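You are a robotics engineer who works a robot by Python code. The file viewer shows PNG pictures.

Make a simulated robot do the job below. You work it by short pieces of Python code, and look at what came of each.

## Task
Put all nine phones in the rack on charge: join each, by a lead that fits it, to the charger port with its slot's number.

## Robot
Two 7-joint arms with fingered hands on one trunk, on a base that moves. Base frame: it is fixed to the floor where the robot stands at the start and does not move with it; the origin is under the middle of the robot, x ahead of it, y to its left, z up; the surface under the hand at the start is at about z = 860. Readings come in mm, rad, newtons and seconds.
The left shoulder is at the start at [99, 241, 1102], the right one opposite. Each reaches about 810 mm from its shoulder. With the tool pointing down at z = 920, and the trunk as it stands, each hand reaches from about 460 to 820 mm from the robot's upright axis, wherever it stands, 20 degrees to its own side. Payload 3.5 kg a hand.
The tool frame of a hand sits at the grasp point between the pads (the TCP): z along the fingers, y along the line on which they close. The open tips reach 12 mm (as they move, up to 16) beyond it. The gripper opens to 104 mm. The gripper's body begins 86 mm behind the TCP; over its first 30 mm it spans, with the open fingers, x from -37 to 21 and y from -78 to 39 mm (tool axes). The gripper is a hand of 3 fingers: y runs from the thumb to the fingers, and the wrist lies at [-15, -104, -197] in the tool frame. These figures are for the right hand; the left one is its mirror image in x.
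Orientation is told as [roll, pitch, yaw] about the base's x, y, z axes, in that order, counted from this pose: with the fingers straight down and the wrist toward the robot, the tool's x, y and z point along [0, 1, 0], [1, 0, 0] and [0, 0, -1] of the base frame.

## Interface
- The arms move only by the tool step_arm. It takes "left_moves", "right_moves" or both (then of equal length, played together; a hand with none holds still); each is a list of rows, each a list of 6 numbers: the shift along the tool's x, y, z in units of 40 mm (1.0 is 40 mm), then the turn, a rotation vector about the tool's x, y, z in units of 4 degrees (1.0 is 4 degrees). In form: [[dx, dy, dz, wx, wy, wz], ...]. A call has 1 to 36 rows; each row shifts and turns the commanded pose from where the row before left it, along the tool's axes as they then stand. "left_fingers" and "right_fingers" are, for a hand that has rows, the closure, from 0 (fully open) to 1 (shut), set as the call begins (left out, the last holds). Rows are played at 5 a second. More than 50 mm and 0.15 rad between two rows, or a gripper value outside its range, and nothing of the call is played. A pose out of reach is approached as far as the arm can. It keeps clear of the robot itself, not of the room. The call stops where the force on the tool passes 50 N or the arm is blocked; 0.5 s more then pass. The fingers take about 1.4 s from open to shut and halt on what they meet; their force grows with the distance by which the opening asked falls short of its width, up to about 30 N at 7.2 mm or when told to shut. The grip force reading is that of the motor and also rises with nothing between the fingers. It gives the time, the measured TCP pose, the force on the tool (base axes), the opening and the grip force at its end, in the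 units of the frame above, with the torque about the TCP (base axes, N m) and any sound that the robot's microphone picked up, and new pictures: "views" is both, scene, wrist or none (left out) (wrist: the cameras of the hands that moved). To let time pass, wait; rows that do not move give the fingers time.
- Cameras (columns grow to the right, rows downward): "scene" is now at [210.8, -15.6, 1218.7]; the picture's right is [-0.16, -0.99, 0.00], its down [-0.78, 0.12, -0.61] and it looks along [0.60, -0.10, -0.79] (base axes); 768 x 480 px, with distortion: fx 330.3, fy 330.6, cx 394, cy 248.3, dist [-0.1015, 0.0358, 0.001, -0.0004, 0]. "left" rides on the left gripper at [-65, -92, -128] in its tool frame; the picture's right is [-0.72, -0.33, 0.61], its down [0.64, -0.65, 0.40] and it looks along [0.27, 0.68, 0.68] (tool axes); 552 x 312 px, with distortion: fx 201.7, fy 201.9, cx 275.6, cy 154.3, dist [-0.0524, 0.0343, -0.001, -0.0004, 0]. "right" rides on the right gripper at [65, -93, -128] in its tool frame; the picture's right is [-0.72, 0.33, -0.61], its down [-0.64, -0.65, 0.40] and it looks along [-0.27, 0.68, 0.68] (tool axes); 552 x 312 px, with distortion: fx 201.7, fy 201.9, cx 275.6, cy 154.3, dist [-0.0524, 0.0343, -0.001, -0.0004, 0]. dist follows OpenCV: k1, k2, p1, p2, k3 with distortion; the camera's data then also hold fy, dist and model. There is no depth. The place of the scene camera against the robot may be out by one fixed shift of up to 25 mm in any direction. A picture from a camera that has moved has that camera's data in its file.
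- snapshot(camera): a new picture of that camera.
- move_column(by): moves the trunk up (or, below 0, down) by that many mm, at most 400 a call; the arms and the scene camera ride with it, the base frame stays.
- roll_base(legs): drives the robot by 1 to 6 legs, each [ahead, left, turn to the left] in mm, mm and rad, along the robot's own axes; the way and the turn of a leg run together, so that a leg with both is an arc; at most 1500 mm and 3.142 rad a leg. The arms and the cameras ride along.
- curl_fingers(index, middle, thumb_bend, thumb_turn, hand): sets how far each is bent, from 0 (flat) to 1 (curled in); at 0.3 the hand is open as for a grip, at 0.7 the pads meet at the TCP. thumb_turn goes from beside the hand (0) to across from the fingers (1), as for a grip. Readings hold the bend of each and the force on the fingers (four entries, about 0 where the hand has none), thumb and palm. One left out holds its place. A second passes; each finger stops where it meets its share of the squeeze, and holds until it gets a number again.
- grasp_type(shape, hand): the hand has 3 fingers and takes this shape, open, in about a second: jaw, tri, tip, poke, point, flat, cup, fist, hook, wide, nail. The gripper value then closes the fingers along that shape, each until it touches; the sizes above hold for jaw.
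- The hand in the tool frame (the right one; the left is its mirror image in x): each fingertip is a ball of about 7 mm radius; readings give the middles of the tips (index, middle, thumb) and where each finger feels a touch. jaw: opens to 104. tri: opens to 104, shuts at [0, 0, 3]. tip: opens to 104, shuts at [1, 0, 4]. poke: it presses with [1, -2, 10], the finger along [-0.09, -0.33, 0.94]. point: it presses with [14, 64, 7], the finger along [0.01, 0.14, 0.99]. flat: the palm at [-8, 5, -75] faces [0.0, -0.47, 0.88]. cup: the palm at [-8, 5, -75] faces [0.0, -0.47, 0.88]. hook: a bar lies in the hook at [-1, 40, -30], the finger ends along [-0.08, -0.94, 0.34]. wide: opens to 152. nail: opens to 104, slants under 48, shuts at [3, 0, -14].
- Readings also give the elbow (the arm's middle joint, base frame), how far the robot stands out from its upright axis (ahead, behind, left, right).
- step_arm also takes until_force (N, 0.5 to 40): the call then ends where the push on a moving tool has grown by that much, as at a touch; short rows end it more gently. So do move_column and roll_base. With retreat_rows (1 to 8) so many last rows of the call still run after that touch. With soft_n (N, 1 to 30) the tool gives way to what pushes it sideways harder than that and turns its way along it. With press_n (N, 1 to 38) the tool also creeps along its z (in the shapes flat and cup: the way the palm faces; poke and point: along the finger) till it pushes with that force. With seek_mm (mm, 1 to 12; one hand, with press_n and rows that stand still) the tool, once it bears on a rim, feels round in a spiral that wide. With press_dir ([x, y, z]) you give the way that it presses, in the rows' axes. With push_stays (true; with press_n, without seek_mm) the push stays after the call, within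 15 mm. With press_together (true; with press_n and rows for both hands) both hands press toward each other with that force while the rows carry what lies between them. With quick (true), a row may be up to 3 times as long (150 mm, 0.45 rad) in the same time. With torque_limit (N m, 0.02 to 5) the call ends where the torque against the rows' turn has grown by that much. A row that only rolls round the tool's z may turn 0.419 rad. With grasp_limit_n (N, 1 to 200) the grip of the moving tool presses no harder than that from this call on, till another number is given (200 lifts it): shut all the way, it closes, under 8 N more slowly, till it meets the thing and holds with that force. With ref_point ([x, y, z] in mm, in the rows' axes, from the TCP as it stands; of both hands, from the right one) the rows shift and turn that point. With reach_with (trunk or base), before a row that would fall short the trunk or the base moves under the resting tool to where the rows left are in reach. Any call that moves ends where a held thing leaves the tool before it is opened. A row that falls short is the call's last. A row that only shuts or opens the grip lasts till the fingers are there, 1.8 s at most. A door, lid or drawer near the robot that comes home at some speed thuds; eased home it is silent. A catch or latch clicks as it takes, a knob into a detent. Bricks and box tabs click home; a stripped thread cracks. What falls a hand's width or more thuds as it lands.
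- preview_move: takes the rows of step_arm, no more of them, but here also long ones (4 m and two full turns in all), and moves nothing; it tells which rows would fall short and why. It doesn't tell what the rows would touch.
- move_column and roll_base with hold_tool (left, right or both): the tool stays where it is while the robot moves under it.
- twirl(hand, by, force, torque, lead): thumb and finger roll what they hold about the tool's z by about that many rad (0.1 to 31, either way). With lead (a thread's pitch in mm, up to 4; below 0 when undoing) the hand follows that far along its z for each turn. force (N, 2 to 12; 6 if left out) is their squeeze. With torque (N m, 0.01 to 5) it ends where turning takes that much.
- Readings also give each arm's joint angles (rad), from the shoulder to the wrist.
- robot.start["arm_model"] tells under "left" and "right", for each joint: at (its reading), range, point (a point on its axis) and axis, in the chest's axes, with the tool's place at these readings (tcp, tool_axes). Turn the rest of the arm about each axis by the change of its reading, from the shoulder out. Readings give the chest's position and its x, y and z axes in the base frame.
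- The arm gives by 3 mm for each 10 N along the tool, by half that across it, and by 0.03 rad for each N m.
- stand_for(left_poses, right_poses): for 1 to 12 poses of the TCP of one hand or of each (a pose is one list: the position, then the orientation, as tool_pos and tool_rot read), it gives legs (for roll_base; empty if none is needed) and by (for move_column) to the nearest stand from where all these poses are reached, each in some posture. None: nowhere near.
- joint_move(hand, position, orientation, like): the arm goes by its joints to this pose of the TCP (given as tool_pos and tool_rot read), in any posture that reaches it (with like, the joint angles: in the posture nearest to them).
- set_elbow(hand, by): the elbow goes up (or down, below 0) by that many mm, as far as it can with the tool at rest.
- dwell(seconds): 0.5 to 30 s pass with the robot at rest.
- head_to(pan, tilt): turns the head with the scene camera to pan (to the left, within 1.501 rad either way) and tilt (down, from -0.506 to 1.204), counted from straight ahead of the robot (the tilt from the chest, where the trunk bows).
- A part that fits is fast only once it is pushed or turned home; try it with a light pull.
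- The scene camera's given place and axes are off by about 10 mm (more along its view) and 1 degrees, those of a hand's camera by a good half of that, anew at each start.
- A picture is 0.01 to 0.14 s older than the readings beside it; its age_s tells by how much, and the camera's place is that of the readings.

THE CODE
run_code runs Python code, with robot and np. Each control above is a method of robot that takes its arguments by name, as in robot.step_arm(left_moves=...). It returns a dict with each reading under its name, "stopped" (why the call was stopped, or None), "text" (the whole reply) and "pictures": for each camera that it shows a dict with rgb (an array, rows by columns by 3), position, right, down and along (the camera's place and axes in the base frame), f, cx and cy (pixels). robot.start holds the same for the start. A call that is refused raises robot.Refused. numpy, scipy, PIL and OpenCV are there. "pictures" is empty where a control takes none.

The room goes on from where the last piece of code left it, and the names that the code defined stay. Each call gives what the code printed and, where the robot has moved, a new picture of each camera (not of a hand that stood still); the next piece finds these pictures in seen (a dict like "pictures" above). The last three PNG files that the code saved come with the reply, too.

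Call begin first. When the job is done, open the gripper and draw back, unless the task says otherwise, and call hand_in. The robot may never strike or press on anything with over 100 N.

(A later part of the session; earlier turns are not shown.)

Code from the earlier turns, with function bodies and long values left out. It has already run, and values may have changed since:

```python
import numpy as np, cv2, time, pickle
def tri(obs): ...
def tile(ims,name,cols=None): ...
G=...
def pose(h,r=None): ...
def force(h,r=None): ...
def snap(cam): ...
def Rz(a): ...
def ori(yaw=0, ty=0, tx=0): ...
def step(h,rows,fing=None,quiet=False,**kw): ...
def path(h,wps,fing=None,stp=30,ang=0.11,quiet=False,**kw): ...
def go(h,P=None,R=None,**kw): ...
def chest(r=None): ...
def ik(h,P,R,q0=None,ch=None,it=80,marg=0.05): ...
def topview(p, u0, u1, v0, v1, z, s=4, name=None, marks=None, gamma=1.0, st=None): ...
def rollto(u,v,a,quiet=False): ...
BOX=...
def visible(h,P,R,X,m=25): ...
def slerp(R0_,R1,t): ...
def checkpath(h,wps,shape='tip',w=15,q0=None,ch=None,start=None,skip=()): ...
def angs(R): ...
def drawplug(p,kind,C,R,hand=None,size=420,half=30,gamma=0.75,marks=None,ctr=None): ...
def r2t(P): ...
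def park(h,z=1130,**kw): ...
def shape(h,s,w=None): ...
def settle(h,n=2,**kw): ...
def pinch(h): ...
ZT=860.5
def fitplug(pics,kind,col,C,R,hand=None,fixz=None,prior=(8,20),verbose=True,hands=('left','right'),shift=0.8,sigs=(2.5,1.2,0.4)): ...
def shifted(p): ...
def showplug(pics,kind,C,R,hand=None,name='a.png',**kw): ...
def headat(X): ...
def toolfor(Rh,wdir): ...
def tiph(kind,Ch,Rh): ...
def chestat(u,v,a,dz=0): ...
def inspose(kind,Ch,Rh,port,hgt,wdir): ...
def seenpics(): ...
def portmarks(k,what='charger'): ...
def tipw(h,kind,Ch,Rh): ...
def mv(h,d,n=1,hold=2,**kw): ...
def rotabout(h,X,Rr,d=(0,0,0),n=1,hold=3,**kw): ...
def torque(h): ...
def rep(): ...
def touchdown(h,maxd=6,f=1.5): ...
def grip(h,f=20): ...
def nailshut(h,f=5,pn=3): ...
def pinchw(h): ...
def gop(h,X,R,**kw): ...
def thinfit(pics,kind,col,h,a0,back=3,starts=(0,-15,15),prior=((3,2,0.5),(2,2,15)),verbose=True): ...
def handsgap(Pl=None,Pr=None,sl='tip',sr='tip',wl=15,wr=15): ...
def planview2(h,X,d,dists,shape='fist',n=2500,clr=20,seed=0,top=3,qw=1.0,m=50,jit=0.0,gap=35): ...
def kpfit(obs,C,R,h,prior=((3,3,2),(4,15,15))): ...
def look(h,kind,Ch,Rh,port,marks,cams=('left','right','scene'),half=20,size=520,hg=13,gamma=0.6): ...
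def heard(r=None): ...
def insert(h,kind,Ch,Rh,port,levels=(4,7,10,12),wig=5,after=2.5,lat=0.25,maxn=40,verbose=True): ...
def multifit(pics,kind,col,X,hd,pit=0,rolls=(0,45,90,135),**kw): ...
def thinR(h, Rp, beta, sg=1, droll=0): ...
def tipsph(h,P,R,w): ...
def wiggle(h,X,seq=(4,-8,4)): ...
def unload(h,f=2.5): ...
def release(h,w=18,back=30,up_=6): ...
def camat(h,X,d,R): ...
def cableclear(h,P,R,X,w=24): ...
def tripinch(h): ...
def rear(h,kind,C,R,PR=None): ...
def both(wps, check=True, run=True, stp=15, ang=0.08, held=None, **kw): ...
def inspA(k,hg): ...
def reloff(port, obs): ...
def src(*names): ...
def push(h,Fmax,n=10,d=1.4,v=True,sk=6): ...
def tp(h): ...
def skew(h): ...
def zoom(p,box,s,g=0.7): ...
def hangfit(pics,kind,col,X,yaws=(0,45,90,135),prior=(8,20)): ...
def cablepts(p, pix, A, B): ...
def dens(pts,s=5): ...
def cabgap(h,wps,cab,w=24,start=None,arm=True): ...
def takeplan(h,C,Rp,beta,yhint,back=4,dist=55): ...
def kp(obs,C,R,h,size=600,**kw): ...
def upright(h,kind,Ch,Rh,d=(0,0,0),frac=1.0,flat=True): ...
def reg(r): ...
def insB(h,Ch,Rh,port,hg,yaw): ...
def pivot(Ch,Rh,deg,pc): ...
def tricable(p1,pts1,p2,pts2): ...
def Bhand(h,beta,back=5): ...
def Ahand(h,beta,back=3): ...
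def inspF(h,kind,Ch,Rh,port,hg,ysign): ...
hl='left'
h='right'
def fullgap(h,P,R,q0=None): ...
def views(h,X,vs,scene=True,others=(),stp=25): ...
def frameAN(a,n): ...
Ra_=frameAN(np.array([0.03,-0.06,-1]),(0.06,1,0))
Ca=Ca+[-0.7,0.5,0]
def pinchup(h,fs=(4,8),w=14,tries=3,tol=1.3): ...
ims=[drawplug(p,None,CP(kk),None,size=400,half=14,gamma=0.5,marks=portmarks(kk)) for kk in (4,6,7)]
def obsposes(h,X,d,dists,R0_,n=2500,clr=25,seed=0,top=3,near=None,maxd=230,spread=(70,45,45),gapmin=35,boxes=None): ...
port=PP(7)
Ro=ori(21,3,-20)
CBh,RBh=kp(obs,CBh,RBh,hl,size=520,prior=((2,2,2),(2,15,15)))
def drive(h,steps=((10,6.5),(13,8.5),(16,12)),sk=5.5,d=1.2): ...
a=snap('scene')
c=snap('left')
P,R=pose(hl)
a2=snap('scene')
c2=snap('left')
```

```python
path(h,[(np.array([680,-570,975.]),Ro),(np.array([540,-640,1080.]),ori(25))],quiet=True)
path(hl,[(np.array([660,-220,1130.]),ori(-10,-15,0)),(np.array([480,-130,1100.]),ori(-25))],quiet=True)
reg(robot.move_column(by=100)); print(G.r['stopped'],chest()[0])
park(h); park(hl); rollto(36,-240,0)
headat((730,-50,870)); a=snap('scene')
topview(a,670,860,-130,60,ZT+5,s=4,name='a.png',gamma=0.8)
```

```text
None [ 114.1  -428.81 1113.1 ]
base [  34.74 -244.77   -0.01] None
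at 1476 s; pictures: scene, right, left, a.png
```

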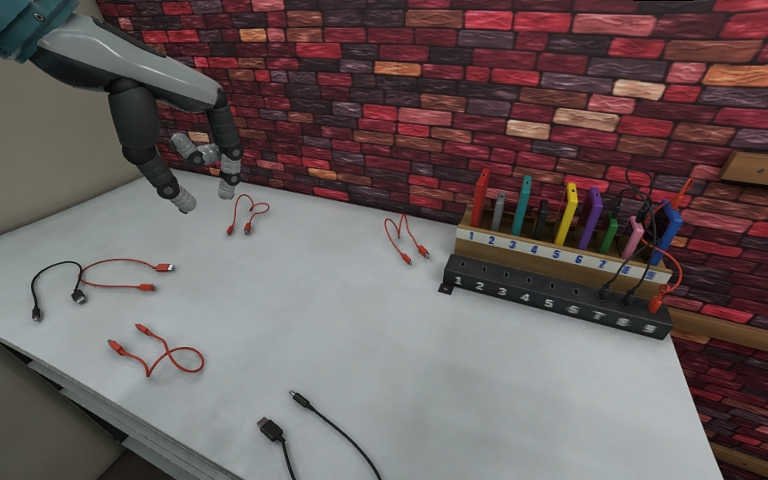

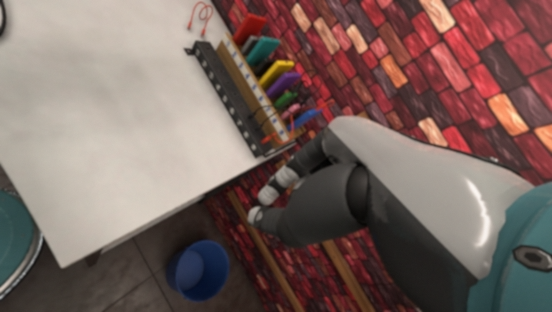

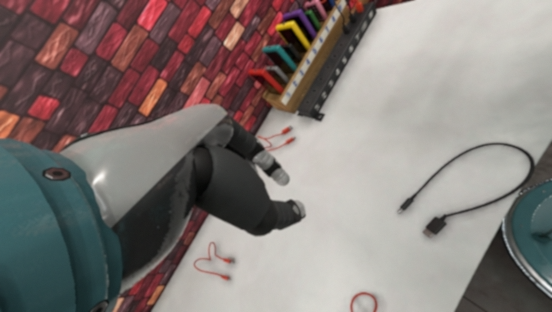

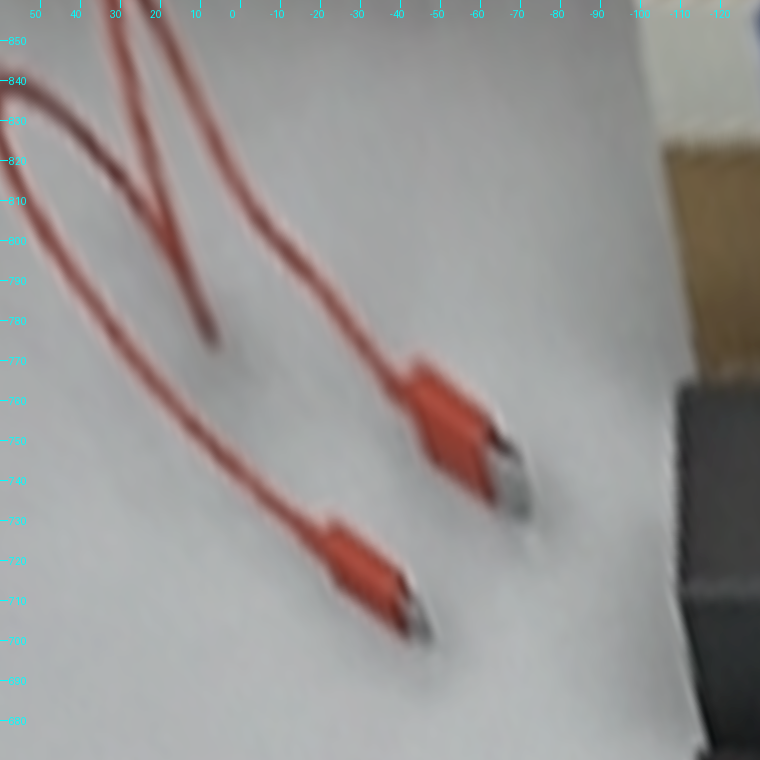

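```python
Xr=np.array([740,-45,868.])
pp=[]
for d,R in (((-110,-10,165),ori(-5,0,18)),((-50,110,170),ori(-45,0,15))):
    P=camat(hl,Xr,d,R); cp=checkpath(hl,[(P,R)]); print(P.round(0),cp['hand'],cp['err'],visible(hl,P,R,Xr))
    assert cp['hand'][0]>15 and cp['err']<5
    go(hl,P,R,quiet=True); settle(hl,3); pp.append(snap('left'))
pp.append(a)
Ca,Ra_=multifit(pp,'A','red',np.array([751,-56,868.]),-135,rolls=(60,90,120),fixz=ZT); sA=G.shift
Cc,Rc_=multifit(pp,'C','red',np.array([716,-33,866.]),-130,rolls=(60,90,120),fixz=ZT)
ims=[drawplug(shifted(p),'C',Cc,Rc_,size=330,half=25) for p in pp]; G.shift=sA
tile([drawplug(shifted(p),'A',Ca,Ra_,size=330,half=25) for p in pp]+ims,'a.png',3)
tile([zoom(pp[0],(150,0,480,200),2.5),zoom(pp[1],(150,0,480,200),2.5)],'b.png',2)
```

```text
[682.   4. 873.] (5.6, 'table', 28) 0.1 False
Traceback (most recent call last):
  File "code214", line 5, in <module>
    assert cp['hand'][0]>15 and cp['err']<5
           ^^^^^^^^^^^^^^^^^^^^^^^^^^^^^^^^
AssertionError
at 1476 s; pictures: none, as the robot has not moved
```

```python
def autoviews(h,X,ds,dists=(170,200,230,260),clr=45,boxes=None,spread=(60,40,40),R0_=None):
    pp=[]
    for d in ds:
        res=obsposes(h,X,d,dists,R0_ if R0_ is not None else pose(h)[1],spread=spread,clr=clr,top=1,boxes=boxes,n=1500)
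        if not res: print('none for',d); continue
        _,_,P,R=res[0]; P0,R0_c=pose(h); wps=[(P,R)]; cp=checkpath(h,wps)
        if cp['hand'][0]<min(clr,30)-10: wps=[((P+P0)/2+[0,0,60],slerp(R0_c,R,0.5)),(P,R)]; cp=checkpath(h,wps)
        assert cp['hand'][0]>10 and cp['err']<8 and cp['arm'][0]>10,cp
        path(h,wps,quiet=True); settle(h,3); pp.append(snap(h))
    return pp
BX=dict(BOX); BX['coil']=(740,860,-30,70,860,920)
pp=autoviews(hl,Xr,[(-0.6,-0.15,0.8),(-0.5,0.55,0.7)],clr=30,boxes=BX)+[a]
Ca,Ra_=multifit(pp,'A','red',np.array([751,-56,868.]),-135,rolls=(60,90,120),fixz=ZT); sA=G.shift
Cc,Rc_=multifit(pp,'C','red',np.array([716,-33,866.]),-130,rolls=(60,90,120),fixz=ZT)
ims=[drawplug(shifted(p),'C',Cc,Rc_,size=330,half=25) for p in pp]; G.shift=sA
tile([drawplug(shifted(p),'A',Ca,Ra_,size=330,half=25) for p in pp]+ims,'a.png',3)
tile([drawplug(p,None,np.array([775,0,880.]),None,size=550,half=90) for p in pp],'b.png',3)
```

```text
238 170 [803.  -6. 979.] [-11.  36. -29.]
241 170 [818. -29. 985.] [-51.  36. -40.]
fit A [743.5 -56.3 869.6] angs [-124.2    4.    93.4] cost 174.7 sh [-0.9 -1.9  0.6  0.9  0.3 -1.5]
fit A [743.5 -56.3 869.4] angs [-124.1    4.2   93.8] cost 173.4 sh [-1.2 -1.9  0.4  0.9  0.4 -1.6]
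fit A [743.7 -56.4 869.5] angs [-124.2    3.9   93.6] cost 173.5 sh [-0.9 -1.8  0.7  0.9  0.2 -1.5]
fit C [714.8 -32.  869.4] angs [-118.4   17.4  106.8] cost 67.4 sh [-0.6 -0.   0.   0.  -0.8  1. ]
fit C [714.3 -31.9 869.7] angs [-119.    17.4  105.5] cost 62.7 sh [-0.6 -0.2 -0.5  1. ]
fit C [714.2 -31.5 870.1] angs [-118.3   18.8  106.8] cost 65.9 sh [-0.4 -0.5 -0.4  0.7]
at 1483 s; pictures: scene, left, a.png, b.png
```

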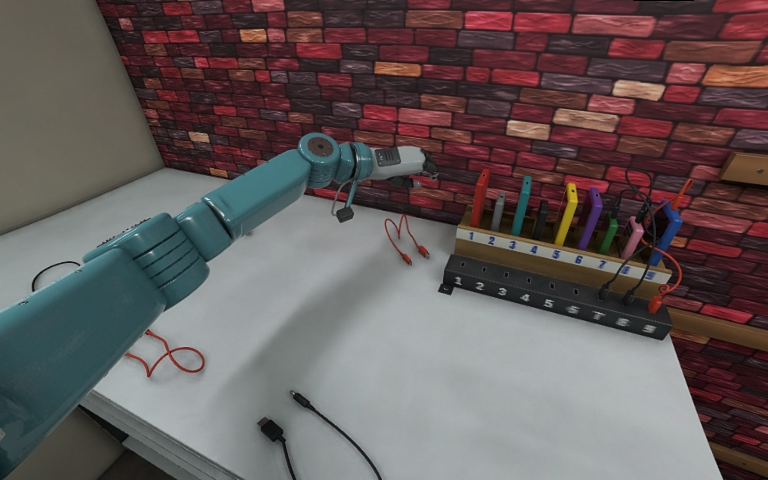

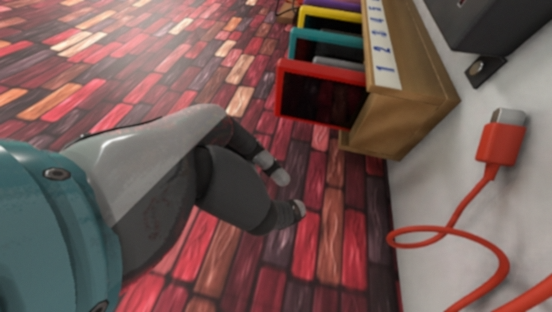

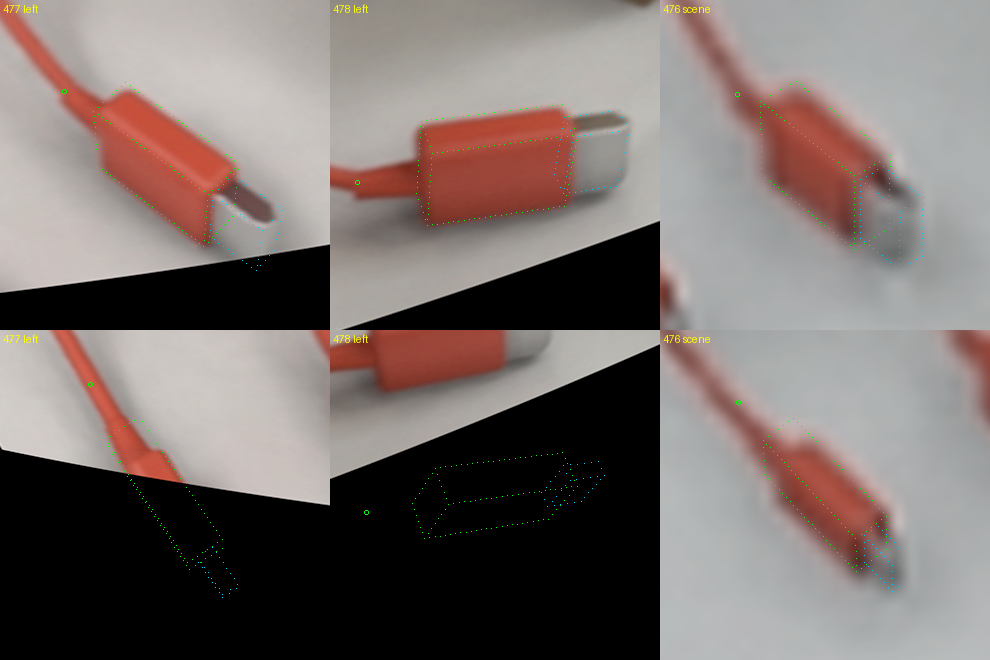

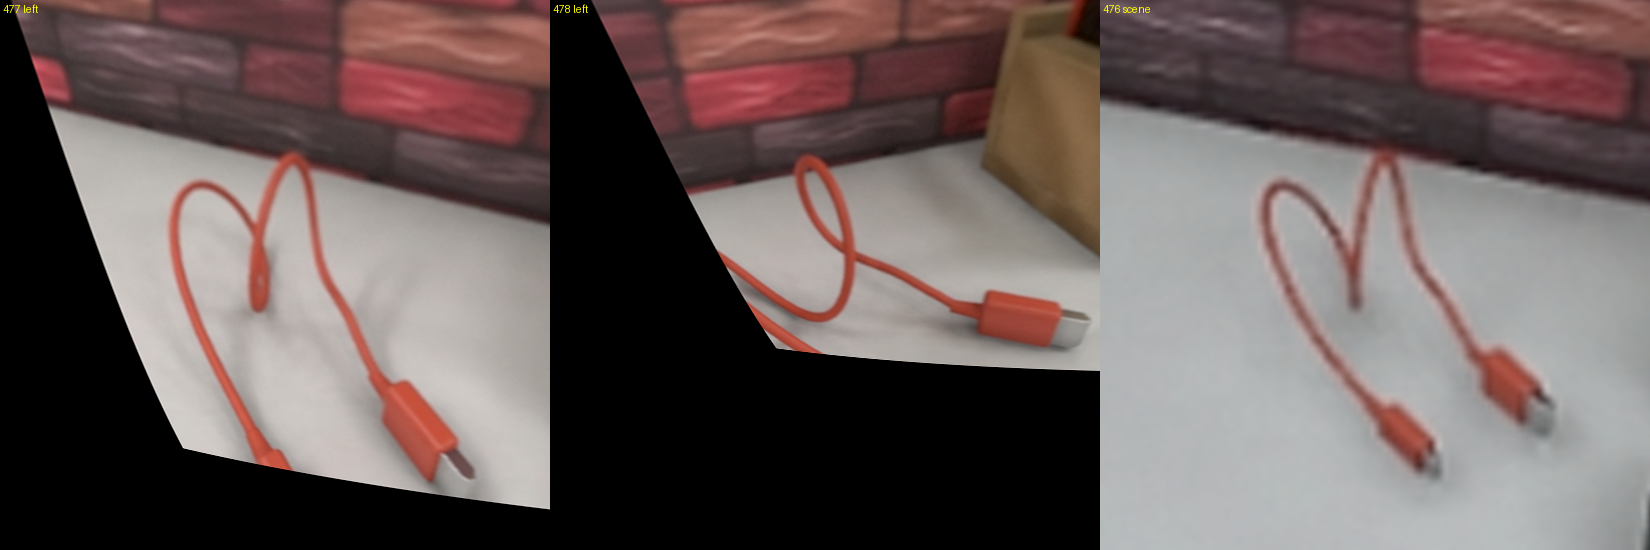

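```python
l1,l2,s1=pp
iv=lambda p,xy:G.inv[p['id']]((xy[0]%550,xy[1]))
A1=[iv(l1,q) for q in ((375,375),(345,310),(320,260),(310,185),(295,157),(272,185),(260,240),(259,290))]
A2=[iv(l2,q) for q in ((955,305),(900,275),(855,255),(815,215),(800,175),(812,160),(835,190),(850,250),(845,300),(820,318))]
co=np.r_[tricable(l1,A1[:4],l2,A2[:5]),tricable(l1,A1[4:],l2,A2[4:])]; print(co.round(1))
Ca,Ra_=fitplug(pp,'A','red',Ca,Ra_)
for al in (35,40,45,50):
    Rg=thinR(hl,Ra_,90-al+4,1 if Ra_[0,2]>0 else -1); Pg=Ca-Ra_[:,0]*3-Rg@[0,0,3.5]
    print(al,angs(Rg).round(0),Pg.round(1),checkpath(hl,[(Pg,Rg)],w=18,start=(Pg+[0,0,60],Rg),skip=('table',)),cabgap(hl,[(Pg,Rg)],co[1:,:3],w=18,start=(Pg+[0,0,60],Rg),arm=False))
```

```text
[[760.6 -40.9 866.4   0. ]
 [775.9 -24.6 873.8   0.1]
 [786.2 -11.1 882.3   0. ]
 [798.5  -1.2 901.8   0. ]
 [787.3  -0.5 916.2   1.7]
 [772.2  -0.5 915.2   0. ]
 [762.1  -1.6 902.7   0. ]
 [761.2  -1.4 884.5   0. ]]
fit A [742.7 -56.  870.4] angs [-124.2    3.9   94.1] cost 126.6 sh [-0.9 -2.1  0.5  1.3  0.7 -1.3]
35 [-37. -27.  -5.] [745.1 -52.1 873.7] {'hand': (48.9, 'rack', 28), 'arm': (132.5, 'table', 13), 'err': np.float64(7.4), 'jump': np.float64(0.99), 'q': array([ 1.62,  0.29, -1.42,  0.24,  2.26, -1.17, -0.72])} [(17.6, 45)]
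40 [-37. -32.  -5.] [745.3 -51.9 873.6] {'hand': (49.6, 'rack', 28), 'arm': (121.2, 'table', 13), 'err': np.float64(25.0), 'jump': np.float64(0.94), 'q': array([ 1.61,  0.23, -1.37,  0.08,  2.31, -1.29, -0.78])} [(12.4, 0)]
45 [-38. -37.  -5.] [745.4 -51.7 873.4] {'hand': (50.4, 'rack', 28), 'arm': (106.3, 'phones', 13), 'err': np.float64(270.5), 'jump': np.float64(1.21), 'q': array([ 1.59,  0.25, -1.35,  0.1 ,  2.36, -1.34, -0.76])} [(7.3, 0)]
50 [-38. -42.  -6.] [745.5 -51.5 873.2] {'hand': (51.0, 'rack', 28), 'arm': (77.2, 'phones', 13), 'err': np.float64(357.7), 'jump': np.float64(1.04), 'q': array([ 1.66, -0.02, -1.29,  0.05,  2.35, -1.57, -0.97])} [(3.9, 0)]
at 1483 s; pictures: none, as the robot has not moved
```

```python
Rg=thinR(hl,Ra_,44,1 if Ra_[0,2]>0 else -1); Pg=Ca-Ra_[:,0]*3-Rg@[0,0,3.5]; print(angs(Rg),Pg)
for bs in ((36,-150,-0.3),(36,-200,-0.3),(36,-100,-0.3)):
    q,e=ik(hl,Pg,Rg,np.array([1.6,0.5,-1.4,0.9,2.0,-1.1,-0.5]),chestat(*bs)); print(bs,round(e,1),q.round(2))
path(hl,[(np.array([740,0,1040.]),ori(-40,10,-20)),(np.array([560,40,1080.]),ori(-30,-10,0))],quiet=True)
rollto(36,-150,-0.3)
wps=[(Pg+[-30,0,110],Rg),(Pg+[0,0,30],Rg)]; print(checkpath(hl,wps,w=18)); shape(hl,'tip',18); path(hl,wps); settle(hl); headat(Ca)
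ps_=[snap('left'),snap('scene')]; G.shift={}; showplug(ps_,'A',Ca,Ra_,size=500,marks=[pinchw(hl)-[0,0,30]])
```

```text
[-38.22 -41.92  -5.54] [745.55 -51.47 873.2 ]
(36, -150, -0.3) 0.3 [ 1.43  0.86 -1.22  0.91  2.28 -1.03 -0.37]
(36, -200, -0.3) 0.1 [ 1.42  0.9  -1.2   0.81  2.33 -1.14 -0.48]
(36, -100, -0.3) 0.0 [ 1.44  0.79 -1.24  0.96  2.23 -0.94 -0.28]
base [  37.15 -151.07   -0.29] None
{'hand': (43.1, 'table', 36), 'arm': (107.3, 'wall', 13), 'err': np.float64(0.1), 'jump': np.float64(0.12), 'q': array([ 1.58,  0.86, -1.49,  0.89,  2.48, -0.99, -0.42])}
t1491 l P[745.4 -52.5 904.2] F[0.1 0.5 0.5] w18.3 ff(0.0, 0.1, 0.0) err 1.4 mm 0.3 deg
at 1493 s; pictures: scene, right, left, a.png
```

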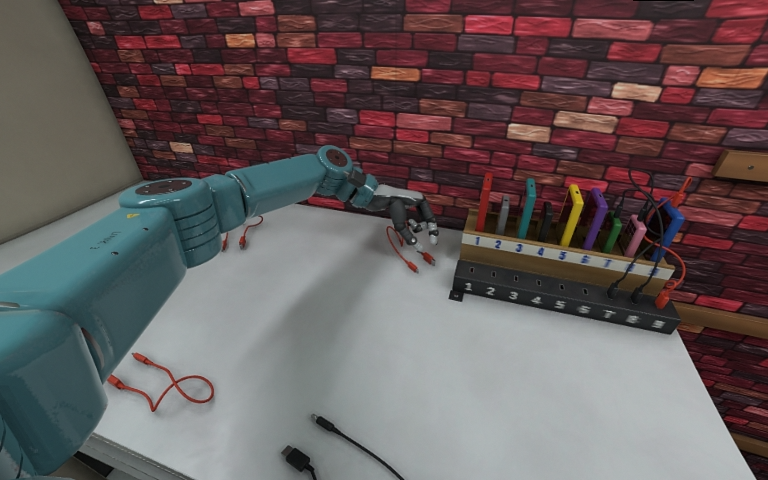

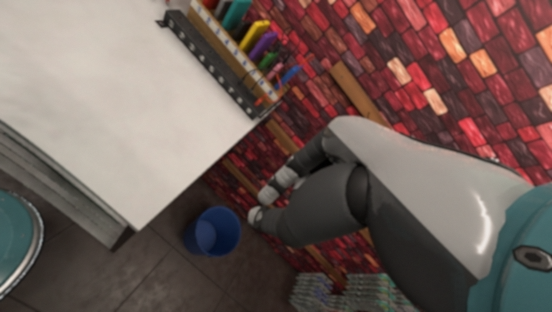

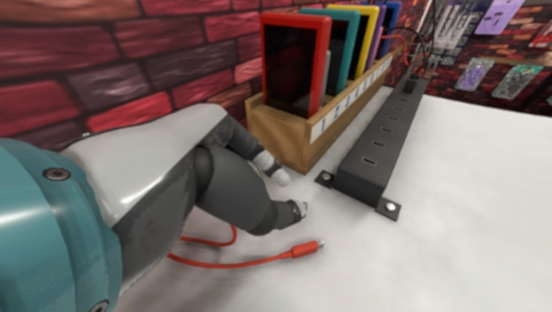

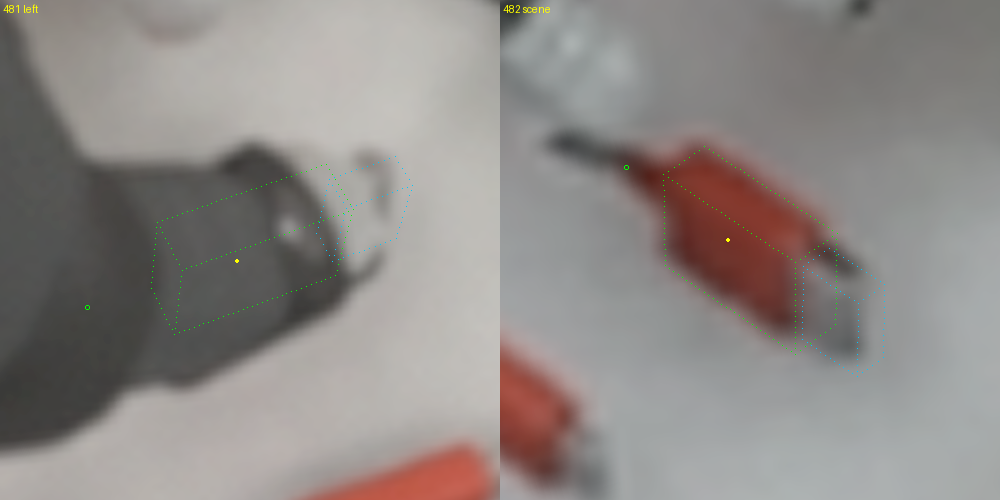

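```python
Ca=Ca+[0.8,0.8,-0.7]; X=Ca-Ra_[:,0]*3; X[2]=870.3
mv(hl,X-pinchw(hl),n=6,until_force=3); tp(hl); print(pinchw(hl),force(hl))
ps_=[snap('left'),snap('scene')]; G.shift={}; showplug(ps_,'A',Ca,Ra_,size=500,marks=[pinchw(hl)])
```

```text
left tip [0.62, 0.93, 0.62, 1.0] [[0.1, 15.2, 4.3], [8.3, -3.7, -48.3], [0.3, -16.9, 3.8]] 18.3 [0.0, 0.5] [None, None, [6.1, -19.1, 11.3]]
[744.71 -52.85 870.31] [-0.11 -0.34  0.8 ]
at 1495 s; pictures: scene, left, a.png
```

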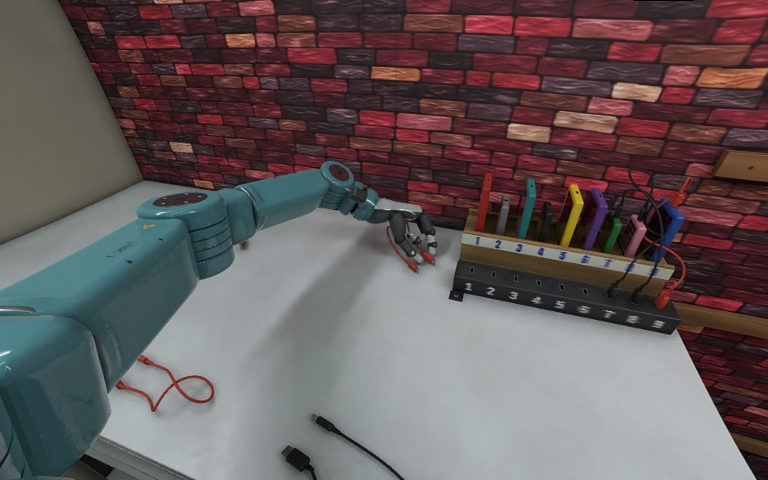

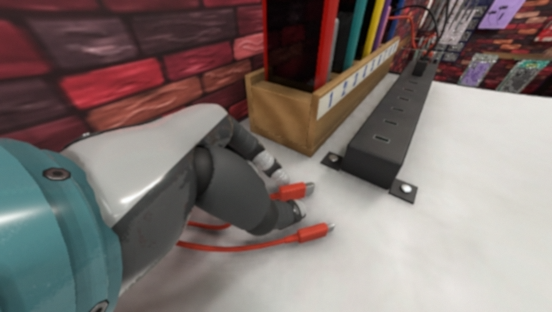

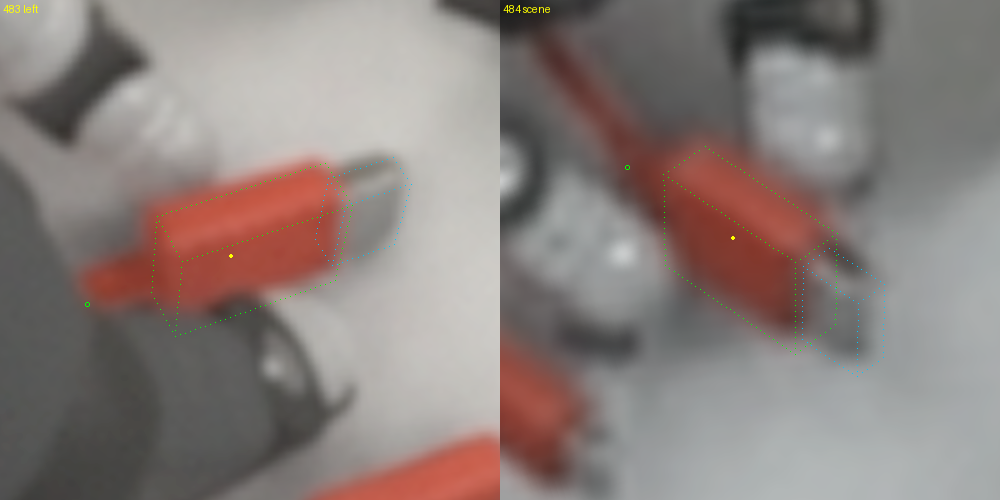

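```python
mv(hl,(0.6,0.8,0.3)); pinchup(hl,(4,9,14),tol=2)
P,R=pose(hl); CAh=R.T@(Ca+[0.6,0.8,0.5]-P); RAh=R.T@Ra_; CAh[1]=pinch(hl)[1]
mv(hl,(-5,0,30),n=5); tp(hl)
ps_=[snap('left'),snap('scene')]; CAh,RAh=fitplug(ps_,'A','red',CAh,RAh,hand=hl,prior=((3,2,1),(5,5,15))); showplug(ps_,'A',CAh,RAh,hl,size=500)
wps=[(np.array([700,-45,1050.]),R),(np.array([590,-60,1220.]),R)]; print(checkpath(hl,wps)); path(hl,wps,stp=15); tp(hl)
headat((600,-40,1080)); a=snap('scene')
```

```text
left tip [0.67, 0.97, 0.68, 1.0] [[-1.2, 7.3, 5.2], [8.5, -4.5, -52.8], [0.4, -11.8, 3.2]] 0.0 [4.9, 4.8] [[-1.1, 1.9, 4.3], None, [-0.2, -5.9, 4.0]]
left tip [0.67, 1.0, 0.68, 1.0] [[-1.4, 6.4, 4.9], [8.0, -1.4, -57.8], [0.4, -11.5, 2.7]] 0.0 [9.2, 9.2] [[-0.9, 1.8, 3.7], None, [-0.3, -6.2, 4.1]]
left tip [0.68, 1.0, 0.68, 1.0] [[-1.4, 6.4, 4.9], [8.0, -1.4, -57.8], [2.0, -9.8, 3.2]] 0.0 [15.2, 16.5] [[-0.1, 3.1, 4.5], None, [0.7, -6.4, 4.3]]
skewing
left tip [0.68, 1.0, 0.68, 1.0] [[-1.4, 6.4, 4.9], [8.0, -1.4, -57.8], [2.0, -9.8, 3.2]] 0.0 [14.8, 15.0] [[0.0, 2.4, 4.3], None, [1.1, -5.3, 3.2]]
fit A [-1.8 -2.9  7.5] axis ([-0.667, -0.058, 0.743], [-0.74, -0.04, -0.67]) cost 12.7 sh [ 0.4  0.6 -0.3 -0.4]
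{'hand': (54.9, 'rack', 28), 'arm': (115.2, 'wall', 13), 'err': np.float64(0.0), 'jump': np.float64(0.08), 'q': array([ 2.23,  1.15, -1.38,  1.57,  2.22, -1.27,  0.51])}
t1506 l P[ 587.3  -61.1 1220.9] F[-0.3  0.1 -0.3] w0.1 ff(14.8, 0.0, 14.7) err 3.0 mm 0.0 deg
left tip [0.68, 1.0, 0.68, 1.0] [[-1.4, 6.4, 4.9], [8.0, -1.4, -57.8], [2.4, -12.0, 3.3]] 0.1 [14.8, 14.7] [[0.0, 2.5, 4.5], None, [-0.3, -5.8, 3.2]]
at 1509 s; pictures: scene, left, a.png
```

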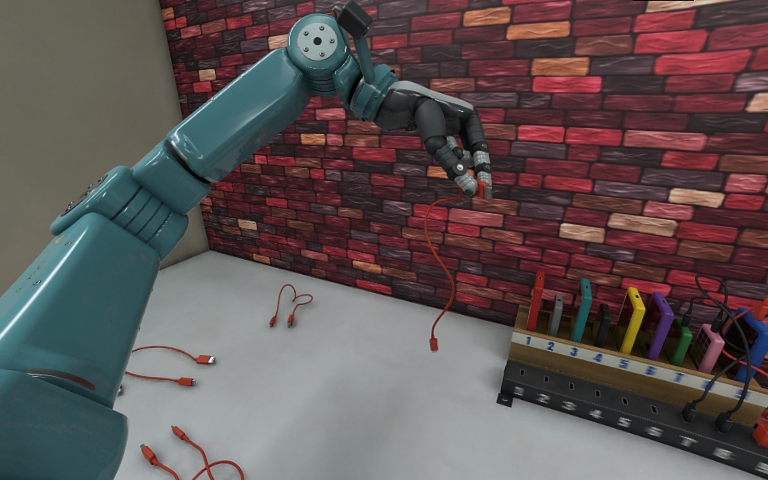

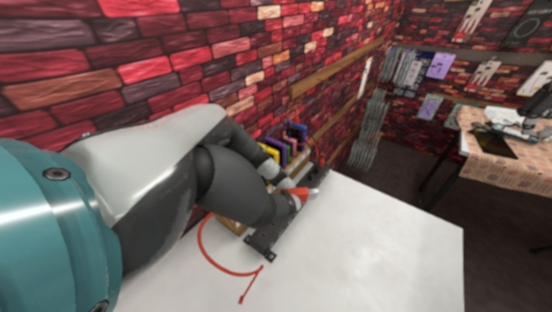

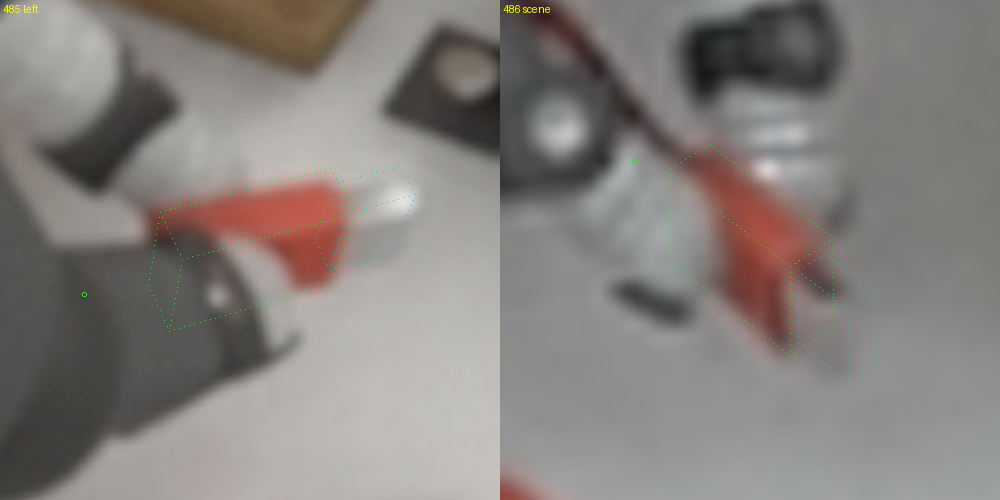

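```python
step(hl,[[0]*6]*3,fing=1.0,grasp_limit_n=11,quiet=True); tp(hl)
c=snap('left'); a=snap('scene')
Xc=tri([(a,(434,345)),(c,(241,299))])[0]; print(Xc,Xc-pose(hl)[0])
Cc,Rc_=hangfit([a,c],'C','red',Xc); im=[drawplug(shifted(p),'C',Cc,Rc_,size=400,half=25) for p in (a,c)]
CAh,RAh=fitplug([a,c],'A','red',CAh,RAh,hand=hl,prior=((3,2,1),(5,8,15)))
tile(im+[drawplug(shifted(p),'A',CAh,RAh,hl,size=400,half=25) for p in (a,c)],'a.png',4)
```

```text
left tip [0.67, 1.0, 0.68, 1.0] [[-3.5, 5.9, 4.6], [8.0, -1.4, -57.8], [0.6, -10.9, 3.0]] 0.0 [11.0, 10.9] [[-1.9, 2.2, 4.0], None, [-0.7, -6.4, 3.4]]
[633.69  -8.26 957.58] [  44.66   52.32 -263.22]
hang [629.2 -10.8 960.3] axis [ 0.08 -0.09 -0.99] normal [0.88 0.47 0.03] nyaw 28 cost 31
fit A [-2.9 -4.6  6.8] axis ([-0.701, -0.167, 0.693], [-0.69, -0.07, -0.72]) cost 207.5 sh [-1.3 -0.1  1.  -0.3]
at 1510 s; pictures: scene, a.png
```

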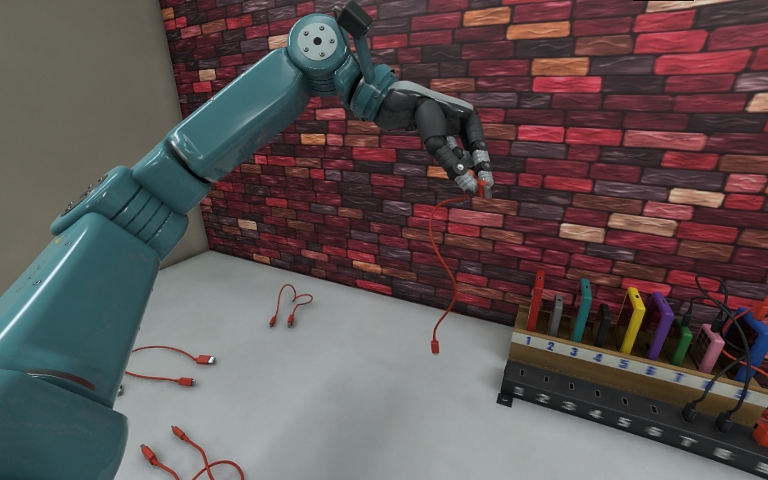

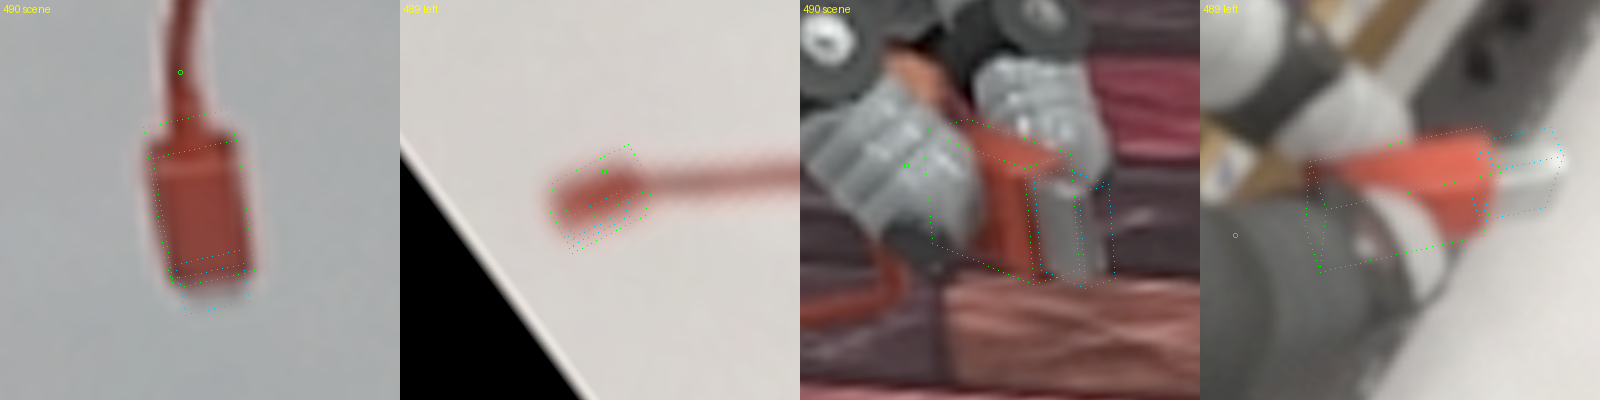

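```python
P,R=pose(hl); go(hl,P+[-60,-20,50],R,stp=15,quiet=True)
rollto(36,-275,0.0)
Rl=Rz(40)@R; Pl=np.array([575,-345,1265.]); print(checkpath(hl,[(Pl,Rl)])); go(hl,Pl,Rl,stp=10,ang=0.05); tp(hl)
shape(h,'tip',20); Xc=Pl+Rz(40)@[42,50,-260.]; headat(Xc+[0,0,30]); reg(robot.dwell(seconds=3))
pp=views(h,Xc,[((-10,-110,90),ori(55,0,0)),((-85,-40,95),ori(15,0,10))])
Cc,Rc_=hangfit(pp,'C','red',Xc,prior=(12,20)); showplug(pp,'C',Cc,Rc_)
```

```text
base [  38.15 -276.      0.  ] None
{'hand': (271.1, 'wall', 40), 'arm': (236.8, 'table', 0), 'err': np.float64(0.0), 'jump': np.float64(0.09), 'q': array([ 2.53,  0.32, -1.59,  1.52,  1.62, -1.04,  1.72])}
t1521 l P[ 576.  -346.7 1265.9] F[ 0.2 -0.3  0.2] w0.0 ff(12.4, 0.0, 12.3) err 2.2 mm 0.1 deg
left tip [0.67, 1.0, 0.68, 1.0] [[-5.3, 6.5, 5.4], [8.0, -1.4, -57.8], [-2.3, -11.5, 3.3]] 0.0 [12.4, 12.3] [[-3.9, 2.0, 4.8], None, [-2.6, -6.0, 4.0]]
view [ 667. -357.  960.] cable 96.0 gap (107.3, np.float64(0.2)) (57.0, 'phones', 0) 0.0 True
view [ 565. -367.  952.] cable 57.9 gap (77.1, np.float64(0.0)) (62.7, 'charger', 28) 0.1 True
hang [ 573.4 -287.8  997.2] axis [ 0.2   0.04 -0.98] normal [0.58 0.8  0.16] nyaw 54 cost 286
at 1535 s; pictures: scene, right, left, a.png
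```

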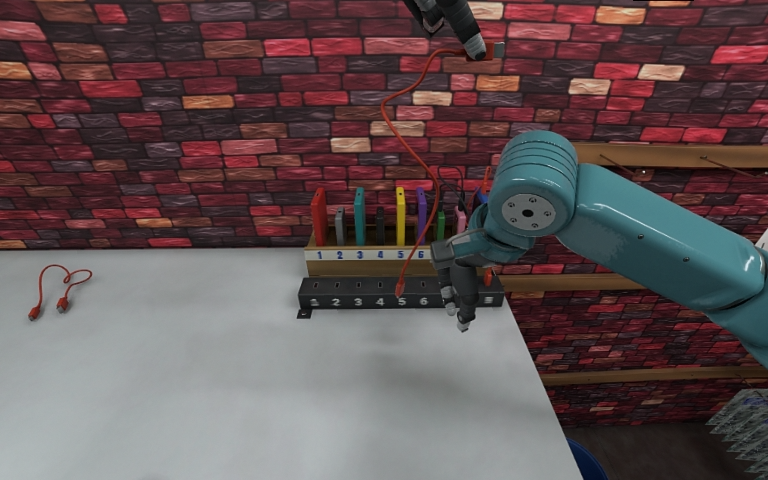

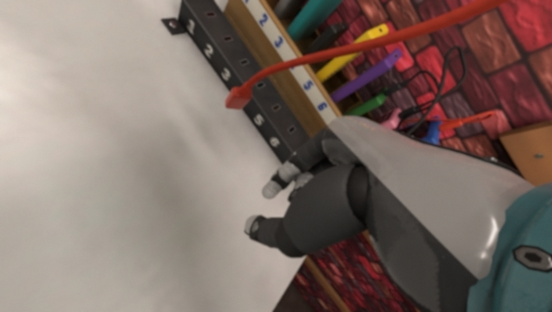

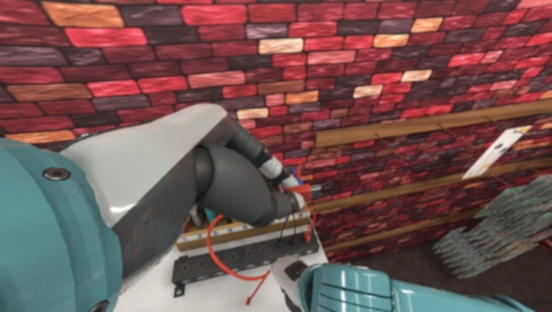

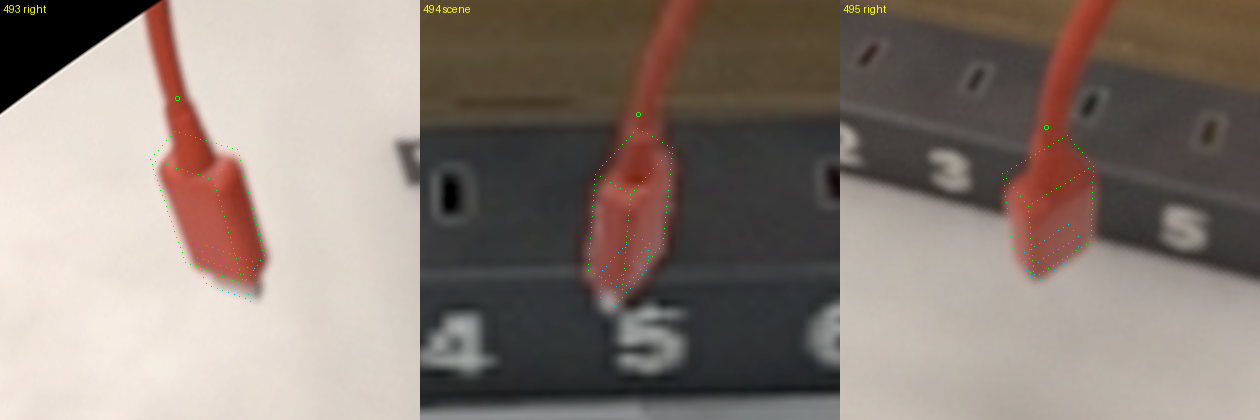

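```python
headat(pose(hl)[0]-[0,0,60]); a2=snap('scene'); c2=snap('left'); tp(hl); headat(Xc+[0,0,30])
p2=[snap('right'),snap('scene')]+views(h,Cc,[((0,-115,70),ori(60,0,-5))],scene=False)
Cc,Rc_=hangfit(p2,'C','red',Cc,yaws=(50,80),prior=(12,20)); im=[drawplug(shifted(p),'C',Cc,Rc_,size=360,half=22) for p in p2]; G.shift={}
tile(im+[drawplug(p,'A',CAh,RAh,hl,size=360,half=25) for p in (a2,c2)],'a.png',5)
```

```text
left tip [0.67, 1.0, 0.68, 1.0] [[-5.3, 6.5, 5.4], [8.0, -1.4, -57.8], [-1.8, -10.8, 3.5]] 0.0 [11.3, 11.2] [[-4.5, 1.4, 3.9], None, [-2.5, -6.1, 4.7]]
view [ 678. -351.  940.] cable 98.6 gap (139.1, np.float64(0.3)) (45.1, 'charger', 28) 0.1 True
hang [ 574.2 -287.5  996.1] axis [ 0.19  0.06 -0.98] normal [0.56 0.81 0.16] nyaw 55 cost 188
at 1540 s; pictures: scene, right, a.png
```

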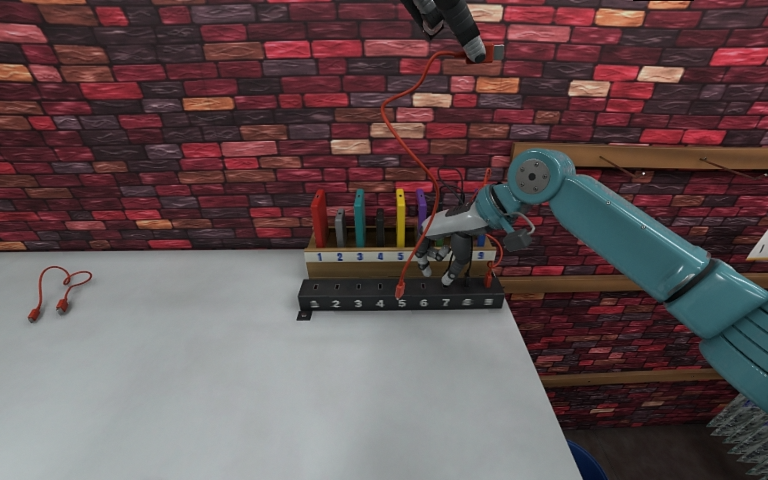

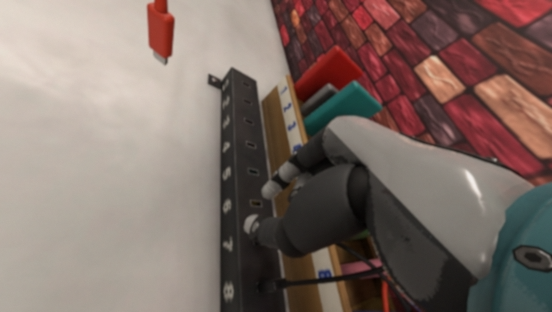

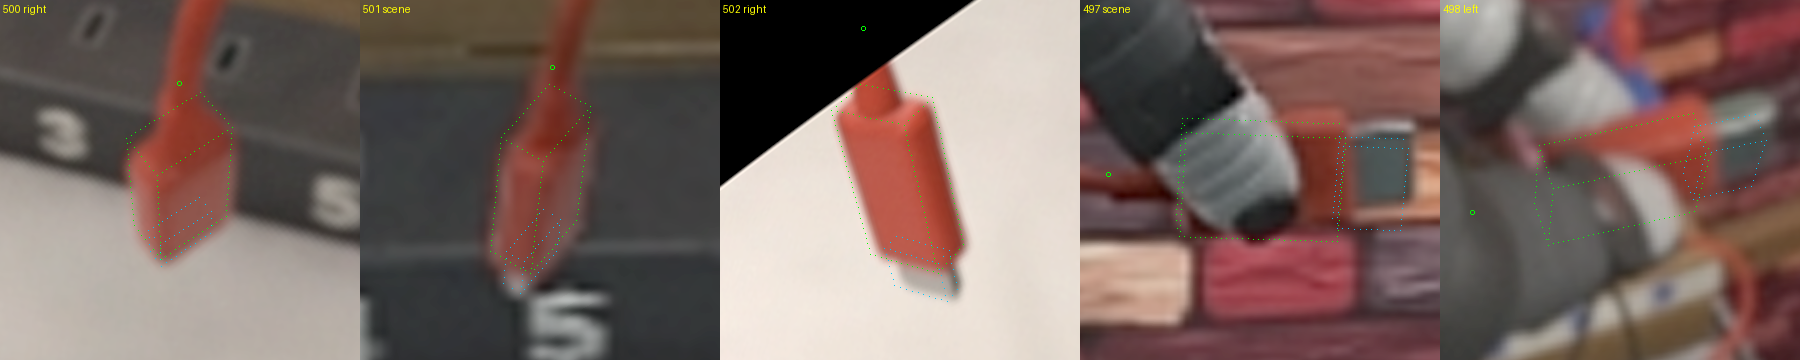

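```python
def skel(p,x0,box=None,n=14,start=None,col='red'): pass
s1=p2[1]; c2=snap('left')
S1=[(402,278),(412,255),(428,225),(437,200),(434,178),(410,150),(390,125),(383,105),(410,88),(432,55)]
L1=[(251,297),(262,279),(268,272),(255,278),(235,275),(215,260),(209,240),(213,222),(222,212)]
cb=tricable(s1,S1,c2,L1); print(cb.round(0))
Pg,Rg,ap=takeplan(h,Cc,Rc_,37,np.array([0.5,1.,0]),back=4); print(Pg,angs(Rg),ap)
wps=[(np.array([650,-420,985.]),ori(60,-10,0)),(np.array([520,-390,1000.]),ori(60,-25,0)),(np.array([505,-290,1000.]),Rg),(Pg-ap*50,Rg),(Pg,Rg)]
cabC=np.r_[[Cc],cb[:6,:3]]
print(checkpath(h,wps,w=20),cabgap(h,wps,cabC[1:],w=20),fullgap(h,Pg,Rg))
```

```text
[[ 616. -292.  980.    0.]
 [ 569. -301. 1051.    0.]
 [ 573. -318. 1089.    0.]
 [ 566. -325. 1123.    2.]
 [ 556. -319. 1152.    0.]
 [ 548. -294. 1182.    0.]
 [ 557. -276. 1203.    0.]
 [ 574. -270. 1217.    1.]
 [ 532. -292. 1237.    0.]
 [ 507. -305. 1262.    0.]]
[ 571.23 -286.66 1002.45] [ 46.32 -43.45 -12.91] [ 0.9  -0.43  0.  ]
{'hand': (54.4, 'charger', 28), 'arm': (144.4, 'phones', 13), 'err': np.float64(0.3), 'jump': np.float64(0.15), 'q': array([ 1.67,  0.36, -1.38,  2.15,  0.48, -1.59,  0.48])} [(71.3, 23), (36.6, 6), (43.7, 40), (63.4, 46), (19.9, 46)] (149.6, np.float64(0.2))
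at 1540 s; pictures: none, as the robot has not moved
```

```python
path(h,wps[:4],stp=20); settle(h); mv(h,Pg-pose(h)[0],n=8,hold=3,until_force=3); print(pinchw(h)-Cc, G.r['stopped']); reg(robot.dwell(seconds=1.5))
ps_=[snap('right'),snap('left'),snap('scene')]; G.shift={}; showplug(ps_,'C',Cc,Rc_,marks=[pinchw(h)],size=500,half=25)
```

```text
t1545 r P[ 525.8 -265.1 1002.5] F[0.6 0.3 0. ] w18.6 ff(0.0, 0.0, 0.1) err 0.4 mm 0.3 deg
[-0.47 -0.93  3.4 ] None
at 1550 s; pictures: scene, right, a.png
```

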